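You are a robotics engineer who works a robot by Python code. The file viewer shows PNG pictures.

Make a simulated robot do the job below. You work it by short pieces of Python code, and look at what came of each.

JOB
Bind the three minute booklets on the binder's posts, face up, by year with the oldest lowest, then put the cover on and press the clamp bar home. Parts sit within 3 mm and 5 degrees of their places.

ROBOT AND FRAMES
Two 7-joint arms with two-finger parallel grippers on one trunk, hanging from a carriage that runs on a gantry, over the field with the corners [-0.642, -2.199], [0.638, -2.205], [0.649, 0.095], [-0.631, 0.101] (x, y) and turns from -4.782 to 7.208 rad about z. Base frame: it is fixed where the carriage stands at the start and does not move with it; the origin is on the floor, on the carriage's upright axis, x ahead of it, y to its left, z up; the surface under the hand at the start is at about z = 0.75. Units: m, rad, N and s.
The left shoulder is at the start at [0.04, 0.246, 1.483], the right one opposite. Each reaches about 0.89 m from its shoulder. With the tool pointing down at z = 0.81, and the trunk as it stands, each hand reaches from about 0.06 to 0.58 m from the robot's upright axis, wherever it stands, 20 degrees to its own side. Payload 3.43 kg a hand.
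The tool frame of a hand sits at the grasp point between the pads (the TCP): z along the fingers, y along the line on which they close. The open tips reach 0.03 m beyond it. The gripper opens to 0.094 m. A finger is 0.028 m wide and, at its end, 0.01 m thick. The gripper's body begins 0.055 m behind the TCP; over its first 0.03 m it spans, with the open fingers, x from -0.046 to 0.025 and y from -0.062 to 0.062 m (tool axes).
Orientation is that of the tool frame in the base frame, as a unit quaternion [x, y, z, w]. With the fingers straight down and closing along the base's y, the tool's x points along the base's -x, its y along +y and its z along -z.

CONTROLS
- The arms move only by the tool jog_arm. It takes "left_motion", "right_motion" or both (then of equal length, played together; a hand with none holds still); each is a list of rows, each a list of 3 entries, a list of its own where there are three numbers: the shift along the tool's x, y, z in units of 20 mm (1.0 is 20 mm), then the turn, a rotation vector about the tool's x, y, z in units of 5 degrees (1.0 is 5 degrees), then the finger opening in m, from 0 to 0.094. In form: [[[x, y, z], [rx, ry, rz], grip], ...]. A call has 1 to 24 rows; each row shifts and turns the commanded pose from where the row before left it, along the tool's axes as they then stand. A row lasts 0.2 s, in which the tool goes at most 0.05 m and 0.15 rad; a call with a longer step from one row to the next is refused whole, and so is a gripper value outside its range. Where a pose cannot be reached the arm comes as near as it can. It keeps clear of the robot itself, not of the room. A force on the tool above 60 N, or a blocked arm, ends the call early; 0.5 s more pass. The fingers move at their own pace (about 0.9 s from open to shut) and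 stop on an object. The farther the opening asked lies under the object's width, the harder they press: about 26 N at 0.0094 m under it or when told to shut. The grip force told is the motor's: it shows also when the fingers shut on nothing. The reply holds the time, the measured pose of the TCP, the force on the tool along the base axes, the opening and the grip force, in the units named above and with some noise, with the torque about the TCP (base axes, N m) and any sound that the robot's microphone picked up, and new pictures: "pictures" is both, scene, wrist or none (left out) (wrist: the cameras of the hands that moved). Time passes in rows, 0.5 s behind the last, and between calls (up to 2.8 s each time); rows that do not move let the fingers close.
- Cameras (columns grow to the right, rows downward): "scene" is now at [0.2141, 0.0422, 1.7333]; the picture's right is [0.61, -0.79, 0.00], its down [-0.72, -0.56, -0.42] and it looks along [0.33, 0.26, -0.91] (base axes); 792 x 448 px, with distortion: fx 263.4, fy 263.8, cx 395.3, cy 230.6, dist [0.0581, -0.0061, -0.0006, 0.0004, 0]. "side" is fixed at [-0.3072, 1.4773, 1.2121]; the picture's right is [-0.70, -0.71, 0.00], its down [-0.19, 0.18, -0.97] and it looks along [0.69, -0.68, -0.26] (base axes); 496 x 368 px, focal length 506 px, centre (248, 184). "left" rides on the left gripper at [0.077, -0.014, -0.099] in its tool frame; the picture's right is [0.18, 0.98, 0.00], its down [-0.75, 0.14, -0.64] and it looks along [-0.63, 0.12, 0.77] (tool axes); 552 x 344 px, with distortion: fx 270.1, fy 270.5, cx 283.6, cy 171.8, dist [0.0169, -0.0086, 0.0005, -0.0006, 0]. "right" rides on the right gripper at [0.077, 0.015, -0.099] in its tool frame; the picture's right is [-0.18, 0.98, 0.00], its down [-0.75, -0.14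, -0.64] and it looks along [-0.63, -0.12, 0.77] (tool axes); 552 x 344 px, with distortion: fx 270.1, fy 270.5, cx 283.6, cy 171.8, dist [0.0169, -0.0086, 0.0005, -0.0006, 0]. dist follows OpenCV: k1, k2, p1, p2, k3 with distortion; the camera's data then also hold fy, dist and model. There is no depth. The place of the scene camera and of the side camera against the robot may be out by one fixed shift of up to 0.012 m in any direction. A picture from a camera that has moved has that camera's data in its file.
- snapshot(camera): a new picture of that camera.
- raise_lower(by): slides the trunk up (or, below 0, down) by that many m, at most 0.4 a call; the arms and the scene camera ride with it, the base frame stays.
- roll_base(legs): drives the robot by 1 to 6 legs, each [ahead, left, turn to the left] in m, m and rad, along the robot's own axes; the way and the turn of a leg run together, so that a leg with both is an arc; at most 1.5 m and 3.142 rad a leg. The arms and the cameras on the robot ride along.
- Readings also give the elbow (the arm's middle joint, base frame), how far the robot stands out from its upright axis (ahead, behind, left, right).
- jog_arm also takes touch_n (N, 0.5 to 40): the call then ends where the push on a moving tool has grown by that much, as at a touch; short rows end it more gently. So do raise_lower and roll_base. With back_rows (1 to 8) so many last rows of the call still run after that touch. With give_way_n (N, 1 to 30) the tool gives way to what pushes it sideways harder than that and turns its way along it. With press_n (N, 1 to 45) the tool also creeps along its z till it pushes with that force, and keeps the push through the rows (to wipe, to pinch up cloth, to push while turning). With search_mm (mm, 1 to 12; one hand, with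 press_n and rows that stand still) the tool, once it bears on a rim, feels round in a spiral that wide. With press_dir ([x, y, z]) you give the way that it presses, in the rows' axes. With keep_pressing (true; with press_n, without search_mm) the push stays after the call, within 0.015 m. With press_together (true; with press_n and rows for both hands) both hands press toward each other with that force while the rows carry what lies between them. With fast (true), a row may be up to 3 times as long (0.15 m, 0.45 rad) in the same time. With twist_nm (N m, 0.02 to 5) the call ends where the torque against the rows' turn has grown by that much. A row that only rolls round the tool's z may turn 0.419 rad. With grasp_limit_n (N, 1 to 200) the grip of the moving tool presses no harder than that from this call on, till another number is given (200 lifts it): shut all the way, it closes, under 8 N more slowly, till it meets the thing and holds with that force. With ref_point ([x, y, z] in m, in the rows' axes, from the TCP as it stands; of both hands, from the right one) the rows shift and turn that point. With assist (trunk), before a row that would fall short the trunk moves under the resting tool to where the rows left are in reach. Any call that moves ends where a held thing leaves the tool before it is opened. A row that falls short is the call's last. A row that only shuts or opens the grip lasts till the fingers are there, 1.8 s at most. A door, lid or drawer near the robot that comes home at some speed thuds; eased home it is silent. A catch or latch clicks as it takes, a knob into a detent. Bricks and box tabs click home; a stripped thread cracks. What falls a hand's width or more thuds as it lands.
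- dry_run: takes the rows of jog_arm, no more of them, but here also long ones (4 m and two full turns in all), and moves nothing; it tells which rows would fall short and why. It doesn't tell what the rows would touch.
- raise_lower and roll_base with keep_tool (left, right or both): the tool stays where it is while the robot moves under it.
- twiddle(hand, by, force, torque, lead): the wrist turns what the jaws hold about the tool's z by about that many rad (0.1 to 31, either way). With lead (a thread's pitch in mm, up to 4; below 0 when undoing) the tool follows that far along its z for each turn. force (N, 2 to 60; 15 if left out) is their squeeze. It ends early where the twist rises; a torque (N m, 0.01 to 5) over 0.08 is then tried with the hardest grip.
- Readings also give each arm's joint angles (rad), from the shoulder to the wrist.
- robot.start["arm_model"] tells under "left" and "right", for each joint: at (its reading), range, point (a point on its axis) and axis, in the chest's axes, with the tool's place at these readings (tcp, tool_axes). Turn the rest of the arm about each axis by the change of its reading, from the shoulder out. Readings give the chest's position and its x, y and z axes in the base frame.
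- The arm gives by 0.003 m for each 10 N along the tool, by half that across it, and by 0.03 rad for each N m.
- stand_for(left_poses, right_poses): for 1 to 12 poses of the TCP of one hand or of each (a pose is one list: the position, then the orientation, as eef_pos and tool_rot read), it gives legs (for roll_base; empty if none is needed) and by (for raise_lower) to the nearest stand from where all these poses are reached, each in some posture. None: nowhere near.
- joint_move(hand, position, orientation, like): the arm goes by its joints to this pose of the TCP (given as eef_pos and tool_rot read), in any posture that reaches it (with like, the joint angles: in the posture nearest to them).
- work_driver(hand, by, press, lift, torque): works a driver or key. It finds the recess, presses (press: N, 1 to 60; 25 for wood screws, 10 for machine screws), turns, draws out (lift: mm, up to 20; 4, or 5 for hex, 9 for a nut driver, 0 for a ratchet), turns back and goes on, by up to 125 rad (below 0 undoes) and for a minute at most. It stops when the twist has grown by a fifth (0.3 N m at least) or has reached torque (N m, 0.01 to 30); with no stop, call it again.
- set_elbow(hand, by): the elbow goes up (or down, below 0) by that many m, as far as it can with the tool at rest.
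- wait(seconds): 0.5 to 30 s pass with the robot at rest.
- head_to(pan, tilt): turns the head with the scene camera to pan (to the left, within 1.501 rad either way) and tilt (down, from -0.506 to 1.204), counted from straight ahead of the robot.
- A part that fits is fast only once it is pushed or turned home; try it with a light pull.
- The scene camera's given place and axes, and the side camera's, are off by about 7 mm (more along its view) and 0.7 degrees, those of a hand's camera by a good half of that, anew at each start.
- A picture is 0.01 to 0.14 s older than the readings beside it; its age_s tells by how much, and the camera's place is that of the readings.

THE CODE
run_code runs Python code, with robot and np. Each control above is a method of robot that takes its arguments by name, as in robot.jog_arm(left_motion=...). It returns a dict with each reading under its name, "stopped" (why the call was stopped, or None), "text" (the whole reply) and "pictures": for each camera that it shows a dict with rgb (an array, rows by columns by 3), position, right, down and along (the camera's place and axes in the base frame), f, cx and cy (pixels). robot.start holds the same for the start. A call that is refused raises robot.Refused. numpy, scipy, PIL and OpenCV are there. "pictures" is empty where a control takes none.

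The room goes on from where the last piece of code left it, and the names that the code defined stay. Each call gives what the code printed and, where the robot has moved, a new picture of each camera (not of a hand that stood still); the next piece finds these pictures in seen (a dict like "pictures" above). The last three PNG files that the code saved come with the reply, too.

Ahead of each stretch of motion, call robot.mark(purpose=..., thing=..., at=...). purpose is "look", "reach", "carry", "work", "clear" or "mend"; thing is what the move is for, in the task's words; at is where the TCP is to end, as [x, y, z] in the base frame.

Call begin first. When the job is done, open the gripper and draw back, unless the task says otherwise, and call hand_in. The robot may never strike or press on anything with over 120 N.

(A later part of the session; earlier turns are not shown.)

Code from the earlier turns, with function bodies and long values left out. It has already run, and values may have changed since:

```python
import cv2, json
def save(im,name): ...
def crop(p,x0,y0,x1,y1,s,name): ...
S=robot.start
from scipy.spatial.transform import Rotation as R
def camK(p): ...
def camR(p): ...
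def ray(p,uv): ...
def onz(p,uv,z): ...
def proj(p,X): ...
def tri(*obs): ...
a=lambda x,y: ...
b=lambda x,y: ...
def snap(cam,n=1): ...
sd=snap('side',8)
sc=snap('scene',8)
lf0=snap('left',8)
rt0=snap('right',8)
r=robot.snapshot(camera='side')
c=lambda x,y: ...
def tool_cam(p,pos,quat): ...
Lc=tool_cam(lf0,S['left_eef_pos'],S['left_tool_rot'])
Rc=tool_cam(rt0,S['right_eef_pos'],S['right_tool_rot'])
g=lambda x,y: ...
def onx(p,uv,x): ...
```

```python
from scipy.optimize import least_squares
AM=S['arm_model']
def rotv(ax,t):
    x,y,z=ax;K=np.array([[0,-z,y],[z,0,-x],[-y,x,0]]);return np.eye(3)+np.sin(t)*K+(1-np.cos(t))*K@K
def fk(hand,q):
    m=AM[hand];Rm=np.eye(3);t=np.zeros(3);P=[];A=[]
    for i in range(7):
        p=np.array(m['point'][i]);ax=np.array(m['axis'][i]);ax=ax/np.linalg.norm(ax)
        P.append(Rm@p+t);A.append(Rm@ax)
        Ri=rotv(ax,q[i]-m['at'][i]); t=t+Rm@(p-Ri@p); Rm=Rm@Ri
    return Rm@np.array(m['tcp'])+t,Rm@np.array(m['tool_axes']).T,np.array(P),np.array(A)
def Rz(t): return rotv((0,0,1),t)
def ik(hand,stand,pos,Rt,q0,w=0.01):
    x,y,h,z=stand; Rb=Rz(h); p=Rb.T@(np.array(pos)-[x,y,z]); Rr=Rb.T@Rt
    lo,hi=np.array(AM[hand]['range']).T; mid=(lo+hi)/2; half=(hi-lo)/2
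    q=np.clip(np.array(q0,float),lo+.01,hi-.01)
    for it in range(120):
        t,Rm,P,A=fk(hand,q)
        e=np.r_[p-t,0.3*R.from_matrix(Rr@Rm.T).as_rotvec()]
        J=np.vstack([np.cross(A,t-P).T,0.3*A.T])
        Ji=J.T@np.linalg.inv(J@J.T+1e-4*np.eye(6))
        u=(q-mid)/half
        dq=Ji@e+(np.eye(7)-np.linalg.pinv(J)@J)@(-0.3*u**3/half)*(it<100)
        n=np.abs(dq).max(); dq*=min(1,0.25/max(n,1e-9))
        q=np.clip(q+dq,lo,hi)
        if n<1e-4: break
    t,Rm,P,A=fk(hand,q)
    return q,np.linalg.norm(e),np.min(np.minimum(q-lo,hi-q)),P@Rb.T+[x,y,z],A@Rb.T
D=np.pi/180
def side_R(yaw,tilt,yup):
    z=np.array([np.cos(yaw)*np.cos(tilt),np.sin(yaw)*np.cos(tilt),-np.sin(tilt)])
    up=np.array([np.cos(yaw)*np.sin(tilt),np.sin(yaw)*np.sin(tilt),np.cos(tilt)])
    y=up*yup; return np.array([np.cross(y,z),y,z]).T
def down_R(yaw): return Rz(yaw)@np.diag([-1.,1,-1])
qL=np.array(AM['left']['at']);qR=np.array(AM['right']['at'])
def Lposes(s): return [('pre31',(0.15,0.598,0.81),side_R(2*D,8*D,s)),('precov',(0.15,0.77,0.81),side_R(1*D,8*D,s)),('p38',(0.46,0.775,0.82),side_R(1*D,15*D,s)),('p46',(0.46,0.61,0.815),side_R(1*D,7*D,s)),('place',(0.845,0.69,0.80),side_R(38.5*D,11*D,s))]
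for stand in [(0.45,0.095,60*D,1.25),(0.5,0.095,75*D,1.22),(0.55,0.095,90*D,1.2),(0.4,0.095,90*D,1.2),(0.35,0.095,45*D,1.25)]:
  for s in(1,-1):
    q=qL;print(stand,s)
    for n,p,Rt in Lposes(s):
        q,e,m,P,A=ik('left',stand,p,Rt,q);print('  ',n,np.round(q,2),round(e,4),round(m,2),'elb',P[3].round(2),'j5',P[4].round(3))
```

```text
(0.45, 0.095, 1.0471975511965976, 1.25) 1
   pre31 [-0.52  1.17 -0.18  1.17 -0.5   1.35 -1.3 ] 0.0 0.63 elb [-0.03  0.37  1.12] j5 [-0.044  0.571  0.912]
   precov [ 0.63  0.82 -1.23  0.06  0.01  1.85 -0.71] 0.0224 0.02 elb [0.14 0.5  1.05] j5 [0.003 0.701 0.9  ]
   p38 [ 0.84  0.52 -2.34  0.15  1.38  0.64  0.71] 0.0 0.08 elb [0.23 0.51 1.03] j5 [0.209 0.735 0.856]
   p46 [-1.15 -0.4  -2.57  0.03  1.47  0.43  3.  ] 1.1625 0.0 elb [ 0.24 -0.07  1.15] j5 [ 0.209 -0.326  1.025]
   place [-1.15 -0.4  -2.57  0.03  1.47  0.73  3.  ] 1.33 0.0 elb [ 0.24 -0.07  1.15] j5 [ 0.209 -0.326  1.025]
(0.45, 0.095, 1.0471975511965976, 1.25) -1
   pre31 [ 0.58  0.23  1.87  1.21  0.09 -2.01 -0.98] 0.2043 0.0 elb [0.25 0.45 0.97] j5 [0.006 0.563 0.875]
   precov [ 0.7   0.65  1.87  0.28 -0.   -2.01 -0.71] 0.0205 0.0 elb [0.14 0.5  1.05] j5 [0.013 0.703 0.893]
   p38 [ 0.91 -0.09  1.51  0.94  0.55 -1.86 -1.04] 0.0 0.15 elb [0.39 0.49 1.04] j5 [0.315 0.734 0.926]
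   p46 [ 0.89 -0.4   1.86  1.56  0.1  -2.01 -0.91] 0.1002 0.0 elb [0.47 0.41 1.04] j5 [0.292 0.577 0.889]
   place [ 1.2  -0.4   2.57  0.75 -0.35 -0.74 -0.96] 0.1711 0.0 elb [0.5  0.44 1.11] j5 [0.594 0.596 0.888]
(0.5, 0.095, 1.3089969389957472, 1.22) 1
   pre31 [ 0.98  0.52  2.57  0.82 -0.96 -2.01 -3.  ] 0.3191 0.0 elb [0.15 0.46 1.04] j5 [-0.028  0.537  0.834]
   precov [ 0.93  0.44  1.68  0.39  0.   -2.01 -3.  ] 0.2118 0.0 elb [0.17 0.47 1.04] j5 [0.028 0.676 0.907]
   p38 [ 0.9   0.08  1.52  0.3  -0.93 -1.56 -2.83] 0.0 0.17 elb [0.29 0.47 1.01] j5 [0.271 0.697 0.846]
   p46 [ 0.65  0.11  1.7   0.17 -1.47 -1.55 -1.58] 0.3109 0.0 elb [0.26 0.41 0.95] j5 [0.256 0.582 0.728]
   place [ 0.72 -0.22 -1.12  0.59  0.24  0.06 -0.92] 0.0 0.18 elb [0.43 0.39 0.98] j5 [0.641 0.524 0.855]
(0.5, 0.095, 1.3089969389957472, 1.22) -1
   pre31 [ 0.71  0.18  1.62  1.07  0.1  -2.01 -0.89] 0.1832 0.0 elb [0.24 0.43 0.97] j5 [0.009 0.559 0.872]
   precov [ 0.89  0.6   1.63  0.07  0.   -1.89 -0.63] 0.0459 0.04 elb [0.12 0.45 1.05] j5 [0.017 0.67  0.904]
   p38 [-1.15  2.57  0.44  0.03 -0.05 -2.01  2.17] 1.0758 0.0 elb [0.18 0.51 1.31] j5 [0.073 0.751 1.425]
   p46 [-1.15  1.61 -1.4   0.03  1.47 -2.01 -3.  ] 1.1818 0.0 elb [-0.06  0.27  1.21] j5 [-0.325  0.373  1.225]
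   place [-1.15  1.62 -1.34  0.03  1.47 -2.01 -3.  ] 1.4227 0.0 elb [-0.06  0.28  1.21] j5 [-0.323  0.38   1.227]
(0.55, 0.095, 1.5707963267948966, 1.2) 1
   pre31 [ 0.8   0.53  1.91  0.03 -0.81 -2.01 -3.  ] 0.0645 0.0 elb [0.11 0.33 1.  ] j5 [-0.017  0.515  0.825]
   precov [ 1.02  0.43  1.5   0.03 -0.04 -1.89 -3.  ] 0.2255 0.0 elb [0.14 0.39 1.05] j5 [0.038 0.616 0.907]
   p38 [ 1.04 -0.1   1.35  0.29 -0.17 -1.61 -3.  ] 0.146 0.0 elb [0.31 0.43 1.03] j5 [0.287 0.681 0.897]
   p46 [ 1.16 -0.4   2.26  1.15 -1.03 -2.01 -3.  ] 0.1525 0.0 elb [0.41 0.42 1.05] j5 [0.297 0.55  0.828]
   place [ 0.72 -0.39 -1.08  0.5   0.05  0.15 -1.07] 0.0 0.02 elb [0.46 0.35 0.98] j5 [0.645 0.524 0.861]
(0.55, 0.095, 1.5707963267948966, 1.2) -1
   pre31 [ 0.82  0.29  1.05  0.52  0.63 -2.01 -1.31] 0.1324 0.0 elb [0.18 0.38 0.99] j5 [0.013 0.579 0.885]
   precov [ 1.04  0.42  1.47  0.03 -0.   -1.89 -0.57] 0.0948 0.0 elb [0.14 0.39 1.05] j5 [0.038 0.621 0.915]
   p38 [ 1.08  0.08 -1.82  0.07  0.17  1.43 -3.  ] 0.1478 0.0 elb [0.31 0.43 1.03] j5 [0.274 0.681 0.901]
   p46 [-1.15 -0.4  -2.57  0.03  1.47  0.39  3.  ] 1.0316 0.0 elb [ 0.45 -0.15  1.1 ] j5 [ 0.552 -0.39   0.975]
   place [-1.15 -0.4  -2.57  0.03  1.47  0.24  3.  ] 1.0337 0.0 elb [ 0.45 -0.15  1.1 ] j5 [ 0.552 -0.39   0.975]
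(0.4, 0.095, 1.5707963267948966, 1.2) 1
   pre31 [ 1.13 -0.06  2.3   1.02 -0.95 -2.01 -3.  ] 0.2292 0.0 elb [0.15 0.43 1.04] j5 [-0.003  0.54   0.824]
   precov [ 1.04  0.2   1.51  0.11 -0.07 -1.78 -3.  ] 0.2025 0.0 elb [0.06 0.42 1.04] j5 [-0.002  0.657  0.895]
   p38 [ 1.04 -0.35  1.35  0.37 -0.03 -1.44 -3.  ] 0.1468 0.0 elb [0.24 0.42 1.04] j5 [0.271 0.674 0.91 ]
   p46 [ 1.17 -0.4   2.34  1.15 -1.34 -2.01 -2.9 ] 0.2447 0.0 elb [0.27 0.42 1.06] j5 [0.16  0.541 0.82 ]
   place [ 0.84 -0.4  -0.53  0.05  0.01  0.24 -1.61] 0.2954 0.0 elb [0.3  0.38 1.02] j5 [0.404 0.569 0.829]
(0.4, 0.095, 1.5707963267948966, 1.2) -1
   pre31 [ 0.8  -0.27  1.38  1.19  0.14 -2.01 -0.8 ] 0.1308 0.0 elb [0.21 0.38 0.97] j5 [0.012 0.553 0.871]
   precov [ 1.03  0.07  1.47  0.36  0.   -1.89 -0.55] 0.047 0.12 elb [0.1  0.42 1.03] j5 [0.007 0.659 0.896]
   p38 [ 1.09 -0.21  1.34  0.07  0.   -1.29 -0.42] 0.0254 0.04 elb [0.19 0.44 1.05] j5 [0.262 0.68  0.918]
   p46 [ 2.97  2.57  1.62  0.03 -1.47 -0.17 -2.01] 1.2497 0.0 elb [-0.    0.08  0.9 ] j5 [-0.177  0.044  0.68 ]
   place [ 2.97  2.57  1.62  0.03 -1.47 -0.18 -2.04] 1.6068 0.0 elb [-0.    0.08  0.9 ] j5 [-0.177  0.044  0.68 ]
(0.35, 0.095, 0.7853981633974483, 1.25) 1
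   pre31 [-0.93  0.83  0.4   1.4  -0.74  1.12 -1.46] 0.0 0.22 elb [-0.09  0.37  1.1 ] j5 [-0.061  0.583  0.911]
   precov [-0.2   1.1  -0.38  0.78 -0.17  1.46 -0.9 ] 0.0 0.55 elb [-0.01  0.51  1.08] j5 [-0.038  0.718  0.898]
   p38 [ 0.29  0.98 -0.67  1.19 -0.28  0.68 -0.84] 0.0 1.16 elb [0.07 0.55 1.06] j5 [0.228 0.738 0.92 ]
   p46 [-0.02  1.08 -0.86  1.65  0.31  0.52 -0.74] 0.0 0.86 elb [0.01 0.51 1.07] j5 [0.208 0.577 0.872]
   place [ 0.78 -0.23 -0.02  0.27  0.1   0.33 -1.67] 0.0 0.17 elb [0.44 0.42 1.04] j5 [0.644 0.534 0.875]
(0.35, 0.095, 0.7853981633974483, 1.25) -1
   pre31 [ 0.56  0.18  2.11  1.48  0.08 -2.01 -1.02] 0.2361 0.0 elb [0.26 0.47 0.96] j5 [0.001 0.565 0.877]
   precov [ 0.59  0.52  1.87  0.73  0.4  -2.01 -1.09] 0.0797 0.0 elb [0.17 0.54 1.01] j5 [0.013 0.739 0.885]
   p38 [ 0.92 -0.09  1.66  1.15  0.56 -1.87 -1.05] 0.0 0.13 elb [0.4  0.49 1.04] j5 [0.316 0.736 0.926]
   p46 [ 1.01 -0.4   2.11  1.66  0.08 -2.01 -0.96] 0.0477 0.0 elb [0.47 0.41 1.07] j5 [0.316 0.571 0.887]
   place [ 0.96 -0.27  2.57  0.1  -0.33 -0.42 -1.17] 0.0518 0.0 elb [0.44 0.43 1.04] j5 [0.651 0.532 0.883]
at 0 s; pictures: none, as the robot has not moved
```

```python
def look_R(target,campos,roll_x,hand='right',uv=(283,95)):
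    # tool pose so that the hand camera at campos sees target at pixel uv; roll_x = wished direction of tool x
    C=Rc if hand=='right' else Lc
    _,vt=ray(C,uv); vw=np.array(target)-np.array(campos); vw/=np.linalg.norm(vw)
    Rt=R.align_vectors([vw,roll_x],[vt,[1,0,0]],weights=[1000,1])[0].as_matrix()
    return np.array(campos)-Rt@C['position'],Rt
postc=np.array([0.992,0.807,0.80])
for h,zc in [(60,1.25),(70,1.25),(70,1.2),(80,1.22)]:
    print('h',h,zc)
    q=np.array([-0.2,1.1,-0.38,0.78,-0.17,1.46,-0.9])
    for (n,p,Rt),x in zip(Lposes(1),(0.15,0.15,0.45,0.45,0.62)):
        q,e,m,P,A=ik('left',(x,0.09,h*D,zc),p,Rt,q);print('  ',n,np.round(q,2),round(e,4),round(m,2),'elb',P[3].round(2),'j5',P[4].round(3),'a5',A[4].round(2),'a6',A[5].round(2))
    for rx in [(0,-1,0),(0,1,0),(1,0,0),(-1,0,0)]:
        p,Rt=look_R(postc,(1.03,0.66,0.97),rx)
        q,e,m,P,A=ik('right',(0.62,0.09,h*D,zc),p,Rt,[0.9,0.3,-0.3,0.8,0,-0.8,0]);print('   obs',rx,p.round(3),Rt[:,2].round(2),np.round(q,2),round(e,4),round(m,2))
    z=np.array([0,0.7,-0.7]);z/=np.linalg.norm(z);y=np.array([-1.,0,0]);Rt=np.array([np.cross(y,z),y,z]).T
    q,e,m,P,A=ik('right',(0.45,0.09,h*D,zc),np.array([0.66,0.78,0.78])-0.03*z,Rt,[0.9,0.3,-0.3,0.8,0,-0.8,0]);print('   press',np.round(q,2),round(e,4),round(m,2))
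```

```text
h 60 1.25
   pre31 [ 0.04  1.01 -0.74  1.58 -0.1   0.67 -0.93] 0.0 0.94 elb [-0.27  0.41  1.05] j5 [-0.092  0.561  0.884] a5 [ 0.72 -0.44  0.54] a6 [-0.05 -0.81 -0.59]
   precov [ 0.65  0.79 -1.07  0.83 -0.3   1.05 -0.9 ] 0.0 0.79 elb [-0.15  0.5   1.05] j5 [-0.069  0.724  0.895] a5 [ 0.92 -0.29  0.27] a6 [-0.07 -0.79 -0.61]
   p38 [ 0.69  0.84 -1.08  0.94 -0.4   0.88 -0.92] 0.0 0.9 elb [0.14 0.51 1.07] j5 [0.242 0.735 0.929] a5 [ 0.88 -0.37  0.29] a6 [-0.14 -0.8  -0.58]
   p46 [ 0.15  1.01 -0.86  1.54 -0.04  0.7  -0.87] 0.0 0.97 elb [0.04 0.43 1.06] j5 [0.217 0.573 0.884] a5 [ 0.72 -0.48  0.5 ] a6 [-0.06 -0.77 -0.64]
   place [ 0.39  0.42 -0.97  1.3   0.34 -0.08 -0.91] 0.0 0.82 elb [0.4  0.43 0.96] j5 [0.636 0.529 0.846] a5 [ 0.44 -0.44  0.79] a6 [ 0.4  -0.69 -0.6 ]
   obs (0, -1, 0) [1.02  0.762 0.896] [-0.29  0.28 -0.91] [ 1.18 -0.28  0.35  0.3   0.01 -1.29 -0.42] 0.0597 0.12
   obs (0, 1, 0) [0.999 0.716 0.861] [-0.01  0.89 -0.45] [ 0.99  0.3  -1.42  1.02 -0.06 -0.25 -1.75] 0.0 0.7
   obs (1, 0, 0) [0.98  0.741 0.887] [ 0.24  0.57 -0.79] [ 1.04 -0.06 -0.93  0.7  -0.49 -0.86 -0.66] 0.0 0.34
   obs (-1, 0, 0) [1.04  0.737 0.871] [-0.55  0.61 -0.58] [ 1.12 -0.21  1.04  0.28  0.   -1.16  0.42] 0.0337 0.19
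   press [ 0.91 -0.34 -0.86  0.38 -0.18 -0.47  0.62] 0.0 0.07
h 70 1.25
   pre31 [ 0.31  0.85 -0.88  1.45 -0.34  0.66 -1.03] 0.0 1.06 elb [-0.26  0.38  1.03] j5 [-0.092  0.565  0.886] a5 [ 0.72 -0.38  0.58] a6 [-0.04 -0.86 -0.51]
   precov [ 0.88  0.5  -1.42  0.51 -0.08  1.18 -0.7 ] 0.0 0.48 elb [-0.11  0.49  1.05] j5 [-0.06   0.711  0.887] a5 [ 0.96 -0.27  0.11] a6 [-0.1  -0.65 -0.76]
   p38 [ 0.94  0.57 -1.41  0.67 -0.3   1.   -0.82] 0.0 0.64 elb [0.17 0.5  1.08] j5 [0.249 0.726 0.927] a5 [ 0.92 -0.35  0.16] a6 [-0.16 -0.73 -0.66]
   p46 [ 0.4   0.84 -0.98  1.41 -0.29  0.7  -0.98] 0.0 1.1 elb [0.05 0.4  1.03] j5 [0.218 0.578 0.887] a5 [ 0.73 -0.41  0.55] a6 [-0.05 -0.83 -0.55]
   place [ 0.53  0.25 -1.09  1.12  0.27 -0.02 -0.9 ] 0.0 0.65 elb [0.41 0.4  0.97] j5 [0.638 0.527 0.85 ] a5 [ 0.49 -0.41  0.77] a6 [ 0.39 -0.69 -0.61]
   obs (0, -1, 0) [1.02  0.762 0.896] [-0.29  0.28 -0.91] [ 1.16 -0.11  0.39  0.33  0.   -1.31 -0.42] 0.0175 0.29
   obs (0, 1, 0) [0.999 0.716 0.861] [-0.01  0.89 -0.45] [ 0.89  0.56 -1.32  1.26 -0.02 -0.35 -1.74] 0.0 0.97
   obs (1, 0, 0) [0.98  0.741 0.887] [ 0.24  0.57 -0.79] [ 0.95  0.23 -0.89  1.02 -0.63 -0.96 -0.45] 0.0 0.63
   obs (-1, 0, 0) [1.04  0.737 0.871] [-0.55  0.61 -0.58] [ 1.04 -0.07  1.03  0.39 -0.27 -1.22  0.67] 0.0 0.33
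   press [ 0.83  0.03 -1.03  0.85 -0.26 -0.63  0.96] 0.0 0.43
h 70 1.2
   pre31 [ 0.29  0.92 -0.81  1.62 -0.35  0.59 -0.95] 0.0 0.9 elb [-0.28  0.38  0.99] j5 [-0.097  0.564  0.88 ] a5 [ 0.66 -0.46  0.59] a6 [-0.05 -0.82 -0.58]
   precov [ 0.88  0.65 -1.24  0.81 -0.38  1.02 -0.88] 0.0 0.77 elb [-0.16  0.49  1.02] j5 [-0.071  0.724  0.893] a5 [ 0.9  -0.32  0.28] a6 [-0.08 -0.77 -0.63]
   p38 [ 0.94  0.68 -1.26  0.89 -0.48  0.87 -0.89] 0.0 0.85 elb [0.13 0.5  1.04] j5 [0.241 0.733 0.927] a5 [ 0.88 -0.39  0.28] a6 [-0.15 -0.78 -0.61]
   p46 [ 0.38  0.92 -0.9   1.57 -0.31  0.62 -0.91] 0.0 0.94 elb [0.03 0.39 1.  ] j5 [0.213 0.578 0.882] a5 [ 0.67 -0.48  0.57] a6 [-0.06 -0.79 -0.61]
   place [ 0.54  0.32 -1.08  1.31  0.23 -0.16 -0.89] 0.0 0.72 elb [0.39 0.41 0.92] j5 [0.634 0.532 0.842] a5 [ 0.38 -0.49  0.79] a6 [ 0.39 -0.68 -0.61]
   obs (0, -1, 0) [1.02  0.762 0.896] [-0.29  0.28 -0.91] [ 1.22 -0.11  0.38  0.34  0.   -1.38 -0.4 ] 0.0071 0.29
   obs (0, 1, 0) [0.999 0.716 0.861] [-0.01  0.89 -0.45] [ 0.94  0.62 -1.28  1.38 -0.12 -0.43 -1.7 ] 0.0 1.02
   obs (1, 0, 0) [0.98  0.741 0.887] [ 0.24  0.57 -0.79] [ 0.96  0.22 -0.75  1.09 -0.74 -1.07 -0.46] 0.0 0.62
   obs (-1, 0, 0) [1.04  0.737 0.871] [-0.55  0.61 -0.58] [ 1.03 -0.05  0.89  0.49 -0.69 -1.25  1.16] 0.0 0.35
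   press [ 0.86  0.09 -0.99  1.01 -0.36 -0.75  1.04] 0.0 0.49
h 80 1.22
   pre31 [ 0.55  0.72 -1.04  1.4  -0.46  0.64 -1.02] 0.0 1.01 elb [-0.26  0.36  1.  ] j5 [-0.094  0.565  0.885] a5 [ 0.7  -0.39  0.6 ] a6 [-0.04 -0.86 -0.52]
   precov [ 1.    0.25 -1.59  0.33  0.    1.25 -0.56] 0.0065 0.3 elb [-0.09  0.46  1.04] j5 [-0.056  0.696  0.883] a5 [ 0.97 -0.25  0.03] a6 [-0.11 -0.53 -0.84]
   p38 [ 1.07  0.28 -1.68  0.42 -0.08  1.13 -0.56] 0.0 0.39 elb [0.2  0.47 1.06] j5 [0.255 0.711 0.914] a5 [ 0.94 -0.34 -0.02] a6 [-0.21 -0.53 -0.82]
   p46 [ 0.63  0.7  -1.14  1.35 -0.39  0.69 -0.97] 0.0 1.08 elb [0.05 0.38 1.  ] j5 [0.217 0.578 0.886] a5 [ 0.72 -0.42  0.55] a6 [-0.05 -0.83 -0.56]
   place [ 0.64  0.1  -1.2   1.03  0.19 -0.03 -0.88] 0.0 0.5 elb [0.42 0.38 0.95] j5 [0.638 0.527 0.85 ] a5 [ 0.49 -0.42  0.76] a6 [ 0.38 -0.68 -0.63]
   obs (0, -1, 0) [1.02  0.762 0.896] [-0.29  0.28 -0.91] [ 1.03  0.08  0.44  0.61 -0.68 -1.47  0.2 ] 0.0 0.48
   obs (0, 1, 0) [0.999 0.716 0.861] [-0.01  0.89 -0.45] [ 0.78  0.84 -1.18  1.52 -0.02 -0.47 -1.7 ] 0.0 0.99
   obs (1, 0, 0) [0.98  0.741 0.887] [ 0.24  0.57 -0.79] [ 0.74  0.39 -0.52  1.31 -0.72 -1.17 -0.51] 0.0 0.75
   obs (-1, 0, 0) [1.04  0.737 0.871] [-0.55  0.61 -0.58] [ 0.92 -0.05  1.15  0.81 -0.84 -1.43  1.19] 0.0 0.35
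   press [ 0.7   0.28 -0.84  1.21 -0.3  -0.82  0.98] 0.0 0.68
at 0 s; pictures: none, as the robot has not moved
```

```python
ST=dict(S)
def upd(r,show=True):
    ST.update({k:v for k,v in r.items() if k!='pictures'})
    if show: print(r['text'])
    return r
def leg_to(x,y,h):
    x0,y0,h0=ST['robot x, y, heading']; d=Rz(-h0)[:2,:2]@np.array([x-x0,y-y0]); th=h-h0
    if abs(th)>1e-3:
        V=np.array([[np.sin(th),-(1-np.cos(th))],[1-np.cos(th),np.sin(th)]])/th; d=np.linalg.solve(V,d)
    return [float(d[0]),float(d[1]),float(th)]
robot.mark(purpose='reach',thing='booklet 1931',at=[0.228,0.598,0.80])
lg=leg_to(0.18,0.085,70*D);print(lg)
r=upd(robot.roll_base(legs=[lg]))
r=upd(robot.head_to(pan=-0.2,tilt=0.95),False)
```

```text
[0.20960635220982993, -0.035474925669441756, 1.2207304763960307]
time_s: 3.6
left_eef_pos: [-0.0224, 0.4229, 1.0164]
left_tool_rot: [-0.576, 0.817, 0.0, 0.001]
left_contact_force: [0.1, -0.7, -0.5]
left_ft_torque: [-0.04, -0.01, -0.01]
left_width: 0.0941
left_gripper_force: 0.2
left_joint angles: [-0.532, -0.037, 0.138, 2.276, 0.22, -1.747, -0.354]
left_elbow: [-0.0771, 0.0664, 1.1747]
right_eef_pos: [0.2715, 0.4682, 0.9171]
right_tool_rot: [-0.577, 0.817, -0.001, 0.001]
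right_contact_force: [1.5, 0.6, -0.3]
right_ft_torque: [-0.01, 0.02, 0.0]
right_width: 0.0941
right_gripper_force: 0.0
right_joint angles: [0.145, -0.119, -0.684, 1.337, 0.014, -1.524, 0.679]
right_elbow: [0.3954, 0.1292, 1.1546]
trunk travel left (down, up): [-0.636, 0.145]
robot x, y, heading: [0.1797, 0.0892, 1.226]
stands out: [0.444, 0.173, 0.365, 0.31]
chest position: [0.1797, 0.0874, 1.483]
chest axes: [[0.3347, 0.9423, 0.0], [-0.9423, 0.3347, -0.0001], [-0.0001, 0.0, 1.0]]
head pan, tilt: [0.661, 1.141]
at 5 s; pictures: scene, right, left, side
```

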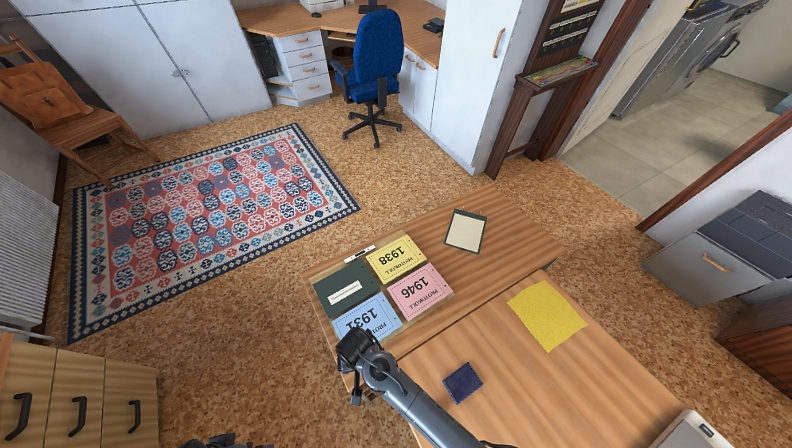

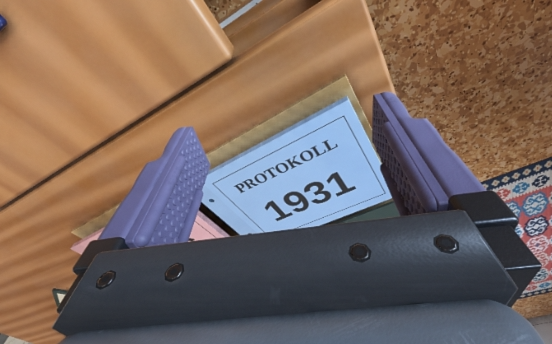

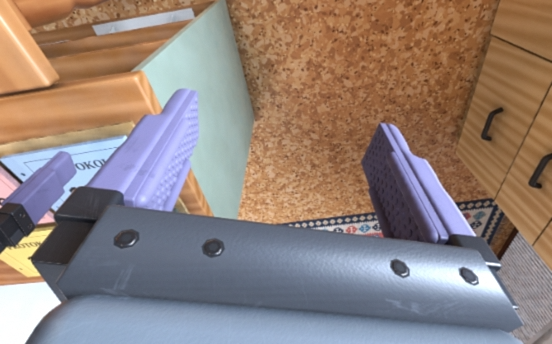

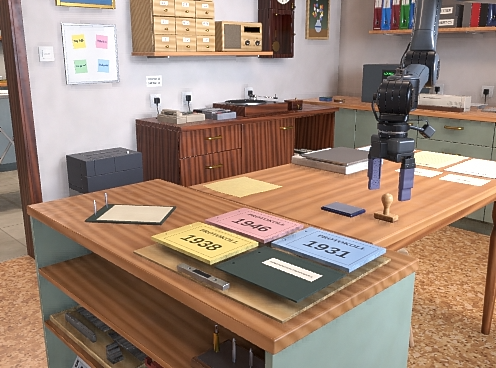

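```python
V1={k:snap(k,6) for k in('scene','right','left')}
print('drawers',onz(V1['scene'],(157,368),0.0),onz(V1['scene'],(5,335),0.75))
def pose(hand): return np.array(ST[hand+'_eef_pos']),R.from_quat(ST[hand+'_tool_rot']).as_matrix()
CH=[]
def chest():
    return np.array(ST['chest position']),R.from_matrix(np.array(ST['chest axes']).T).as_matrix()
def fkpose(hand):
    c,Rb=chest();t,Rm,P,A=fk(hand,ST[hand+'_joint angles']); return c+Rb@t,R.from_matrix(Rb@Rm).as_matrix()
for h in('left','right'):
    p,Rt=fkpose(h);print(p,pose(h)[0]); 
    for pic in (V1[h],seen[h],snap(h)):
        q=tool_cam(pic,p,R.from_matrix(Rt).as_quat());print(q['position'],q['right'],q['along'], Rt.T@(pic['position']-pose(h)[0]))
def path(p0,R0,wps,n):
    # wps: list of (pos,R); n: rows per segment; returns list of absolute poses
    out=[];p,Rr=p0,R0
    for (p1,R1),k in zip(wps,n):
        rv=R.from_matrix(Rr.T@R1).as_rotvec()
        for i in range(1,k+1): out.append((p+(np.array(p1)-p)*i/k,Rr@R.from_rotvec(rv*i/k).as_matrix()))
        p,Rr=np.array(p1,float),R1
    return out
def to_rows(p0,R0,ps,grip):
    rows=[];p,Rr=p0,R0
    g=np.broadcast_to(grip,(len(ps),))
    for (p1,R1),gi in zip(ps,g):
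        rows.append([(Rr.T@(p1-p)/0.02).tolist(),(R.from_matrix(Rr.T@R1).as_rotvec()/(5*D)).tolist(),float(gi)]);p,Rr=p1,R1
    return rows
dz=0.22
pl,Rl=fkpose('left');pr,Rr_=fkpose('right')
obs_p,obs_R=look_R(postc,(1.03,0.665,1.005),(-0.3,1,0));print(obs_p,obs_R)
print(ik('right',(0.62,0.09,70*D,1.263),obs_p,obs_R,[0.9,0.5,-1.3,1.2,0,-0.35,-1.7])[:3])
TL=(np.array([0.13,0.596,0.80+dz]),side_R(1.8*D,7*D,1));TR=(obs_p+[-0.44,0,dz],obs_R)
print(R.from_matrix(Rl.T@TL[1]).magnitude(),R.from_matrix(Rr_.T@TR[1]).as_rotvec())
rowsL=to_rows(pl,Rl,path(pl,Rl,[TL],[20]),np.linspace(0.094,0.06,20).round(3)*0+0.06);rowsR=to_rows(pr,Rr_,path(pr,Rr_,[TR],[20]),0.094)
print(robot.dry_run(left_motion=rowsL,right_motion=rowsR))
```

```text
drawers [-0.7505  1.2535  0.    ] [-0.716   1.2282  0.75  ]
[-0.0226  0.4236  1.0172] [-0.0226  0.423   1.0165]
[ 0.0759 -0.0159 -0.0988] [ 0.1825  0.9832 -0.0004] [-0.6306  0.1174  0.7671] [ 0.0753 -0.0157 -0.0995]
[ 0.0759 -0.0159 -0.0988] [ 0.1825  0.9832 -0.0004] [-0.6306  0.1174  0.7671] [ 0.0753 -0.0157 -0.0995]
[ 0.0759 -0.0159 -0.0988] [ 0.1825  0.9832 -0.0004] [-0.6306  0.1174  0.7671] [ 0.0753 -0.0157 -0.0995]
[0.2703 0.4689 0.9179] [0.2713 0.4684 0.9171]
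[ 0.078   0.0131 -0.0997] [-0.1831  0.9831  0.0003] [-0.6317 -0.1178  0.7662] [ 0.0779  0.0142 -0.1005]
[ 0.078   0.0131 -0.0997] [-0.1831  0.9831  0.0003] [-0.6317 -0.1178  0.7662] [ 0.0779  0.0142 -0.1005]
[ 0.078   0.0131 -0.0997] [-0.1831  0.9831  0.0003] [-0.6317 -0.1178  0.7662] [ 0.0779  0.0142 -0.1005]
[1.0127 0.7083 0.8876] [[-0.1646  0.9741 -0.1551]
 [ 0.4845  0.2169  0.8475]
 [ 0.8591  0.0644 -0.5077]]
(array([ 1.0081,  0.6338, -1.3946,  1.2547, -0.1913, -0.1759, -1.9683]), np.float64(1.5441389007351932e-09), np.float64(1.0336954124453408))
2.862665782796315 [-1.3129  0.2999  2.2539]
{'stopped': None, 'text': "left hand would fall short: row 3, 4, 5, 6, 7, 8, 9, 10, 11, 12, 13, 14, 15, 16, 17, 18, 19, 20 (row 3: the arm would meet the robot's body; short by 0.008 m and 0.087 rad; another posture of the arm reaches the last pose; with assist the robot looks for a place from which the rows are in reach)", 'left hand would fall short': "row 3, 4, 5, 6, 7, 8, 9, 10, 11, 12, 13, 14, 15, 16, 17, 18, 19, 20 (row 3: the arm would meet the robot's body; short by 0.008 m and 0.087 rad; another posture of the arm reaches the last pose; with assist the robot looks for a place from which the rows are in reach)", 'pictures': {}}
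at 5 s; pictures: scene, side
```

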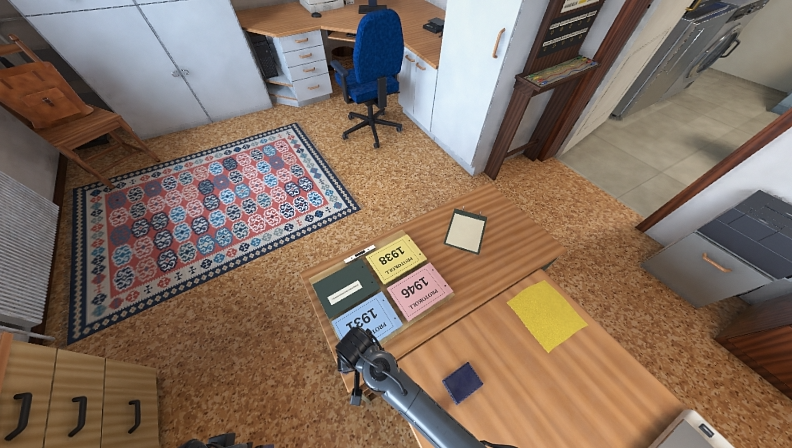

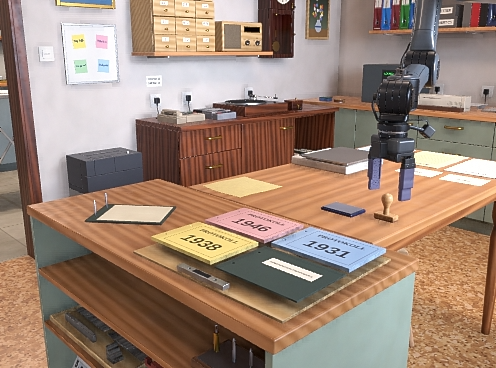

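```python
def stand_now():
    x,y,h=ST['robot x, y, heading'];return (x,y,h,ST['chest position'][2])
def jpath(hand,q1,n):
    c,Rb=chest();q0=np.array(ST[hand+'_joint angles']);out=[]
    for i in range(1,n+1):
        t,Rm,P,A=fk(hand,q0+(q1-q0)*i/n);out.append((c+Rb@t,R.from_matrix(Rb@Rm).as_matrix()))
    return out
q1,e,m,P,A=ik('left',stand_now(),TL[0],TL[1],[0.31,0.85,-0.88,1.45,-0.34,0.66,-1.03]);print(q1,e,m)
psL=jpath('left',q1,24);psL[-1]=TL
print(np.array([p for p,_ in psL])[::3])
rowsL=to_rows(pl,Rl,psL,0.06);rowsR=to_rows(pr,Rr_,path(pr,Rr_,[TR],[24]),0.094)
print(max(np.linalg.norm(r[1])*5*D for r in rowsL),max(np.linalg.norm(r[0])*.02 for r in rowsL))
print(robot.dry_run(left_motion=rowsL,right_motion=rowsR)['text'])
# straight positions with the joint-space turning
ps2=[(pl+(TL[0]-pl)*(i+1)/24,Rm) for i,(_,Rm) in enumerate(psL)]
print(robot.dry_run(left_motion=to_rows(pl,Rl,ps2,0.06),right_motion=rowsR)['text'])
```

```text
[ 0.2981  0.8871 -0.9254  1.3588 -0.3051  0.8162 -1.0557] 1.7691735795469555e-09 1.1544338302797434
[[-0.0092  0.4541  1.0128]
 [ 0.0421  0.5356  1.0115]
 [ 0.1028  0.594   1.021 ]
 [ 0.1614  0.6251  1.0318]
 [ 0.2054  0.6322  1.0364]
 [ 0.2244  0.6236  1.0326]
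 [ 0.213   0.6095  1.0239]
 [ 0.1711  0.5981  1.018 ]]
0.15164426077244242 0.033676279088775886
every row is in reach
every row is in reach
at 5 s; pictures: scene, side
```

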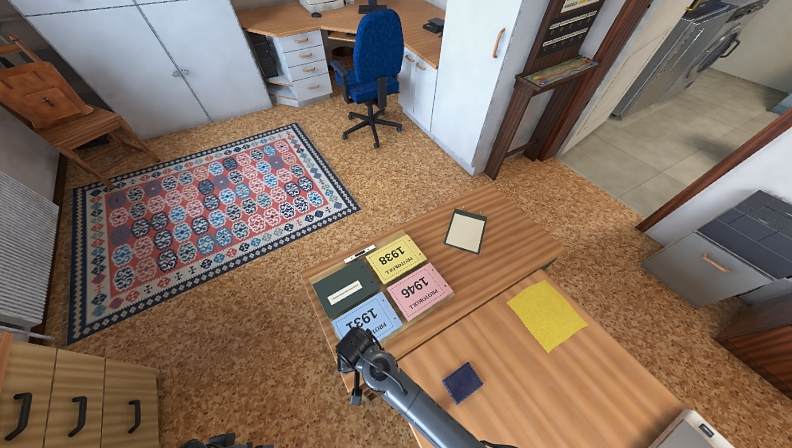

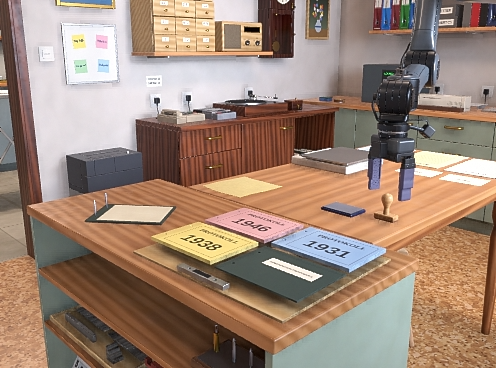

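```python
fine=[(pl,Rl)]+jpath('left',q1,480)
s=np.r_[0,np.cumsum([R.from_matrix(fine[i][1].T@fine[i+1][1]).magnitude() for i in range(480)])]
idx=[min(480,np.searchsorted(s,s[-1]*(i+1)/24)) for i in range(24)]
ps2=[(pl+(TL[0]-pl)*(i+1)/24,fine[j][1]) for i,j in enumerate(idx)];ps2[-1]=TL
rowsL=to_rows(pl,Rl,ps2,0.06);print(max(np.linalg.norm(r[1])*5*D for r in rowsL))
t=robot.dry_run(left_motion=rowsL,right_motion=rowsR)['text'];print(t)
if t.startswith('every'):
    r=upd(robot.jog_arm(left_motion=rowsL,right_motion=rowsR))
```

```text
0.1269474059941887
every row is in reach
time_s: 11.6
left_eef_pos: [0.1306, 0.5951, 1.0186]
left_tool_rot: [0.519, 0.539, 0.476, 0.461]
left_contact_force: [0.5, -1.1, -0.7]
left_ft_torque: [-0.02, 0.01, 0.04]
left_width: 0.0601
left_gripper_force: 0.1
left_joint angles: [0.183, 0.75, -0.567, 1.286, -0.737, 0.74, -1.34]
left_elbow: [-0.2191, 0.349, 1.2363]
right_eef_pos: [0.5723, 0.7077, 1.1061]
right_tool_rot: [0.53, 0.689, 0.33, -0.369]
right_contact_force: [-0.4, -0.4, 0.2]
right_ft_torque: [0.01, 0.02, -0.05]
right_width: 0.0941
right_gripper_force: 0.1
right_joint angles: [0.543, -0.3, 0.569, 1.204, -0.571, -0.88, 2.555]
right_elbow: [0.4104, 0.2528, 1.2146]
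left joints allow a turn about the tool's z of: [2.967, -4.712]
right joints allow a turn about the tool's z of: [0.0, -6.283]
trunk travel left (down, up): [-0.636, 0.145]
robot x, y, heading: [0.1798, 0.0893, 1.227]
stands out: [0.774, 0.094, 0.545, 0.318]
chest position: [0.1796, 0.0873, 1.4829]
chest axes: [[0.3343, 0.9425, -0.0003], [-0.9425, 0.3343, -0.0001], [0.0, 0.0003, 1.0]]
head pan, tilt: [-0.199, 0.949]
at 12 s; pictures: scene, right, left, side
```

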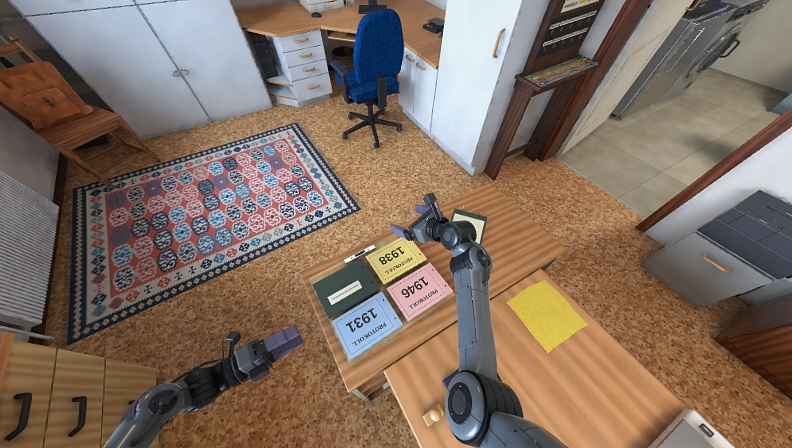

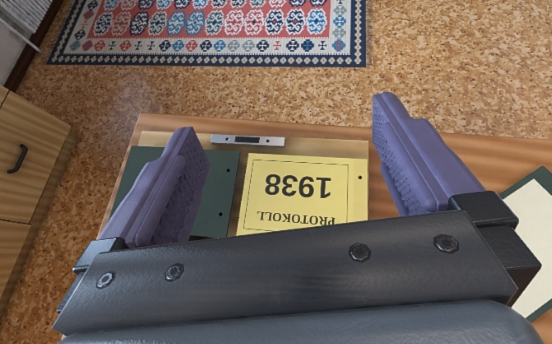

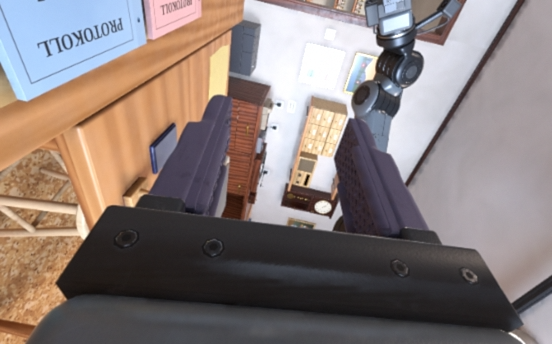

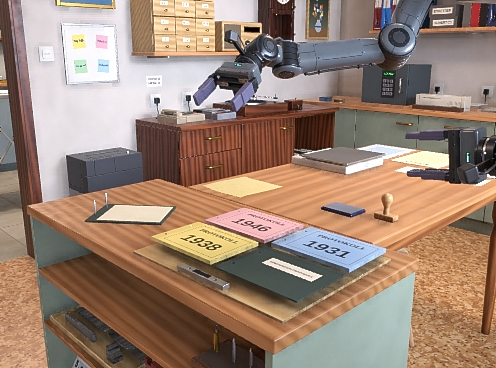

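```python
V2={k:snap(k,6) for k in('scene','right','left','side')};V2['st']=dict(ST)
r=upd(robot.raise_lower(by=-0.22))
V3={k:snap(k,8) for k in('scene','right','left','side')};V3['st']=dict(ST)
save(cv2.resize(np.rot90(V3['left']['rgb'][:260,:400]).copy(),None,fx=4,fy=4,interpolation=cv2.INTER_CUBIC),'a.png')
crop(V3['right'],0,0,552,260,3,'b.png')
crop(V2['side'],396,110,496,200,10,'c.png')
```

```text
time_s: 14.9
left_eef_pos: [0.1316, 0.5952, 0.7996]
left_tool_rot: [0.52, 0.539, 0.476, 0.461]
left_contact_force: [0.8, 0.6, -0.7]
left_ft_torque: [-0.01, 0.0, 0.0]
left_width: 0.0601
left_gripper_force: 0.2
left_joint angles: [0.18, 0.744, -0.553, 1.288, -0.752, 0.731, -1.347]
left_elbow: [-0.2189, 0.3477, 1.0102]
right_eef_pos: [0.5734, 0.7081, 0.8876]
right_tool_rot: [0.529, 0.689, 0.331, -0.369]
right_contact_force: [0.0, -0.1, 0.8]
right_ft_torque: [0.01, -0.05, -0.01]
right_width: 0.0941
right_gripper_force: 0.0
right_joint angles: [0.539, -0.29, 0.552, 1.203, -0.576, -0.873, 2.574]
right_elbow: [0.4147, 0.2507, 0.9935]
trunk travel left (down, up): [-0.416, 0.365]
robot x, y, heading: [0.1798, 0.0893, 1.227]
stands out: [0.775, 0.094, 0.544, 0.318]
chest position: [0.1814, 0.087, 1.2634]
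chest axes: [[0.3345, 0.9424, 0.0002], [-0.9424, 0.3345, -0.0001], [-0.0001, -0.0001, 1.0]]
head pan, tilt: [-0.199, 0.949]
at 15 s; pictures: scene, right, left, side, a.png, b.png, c.png
```

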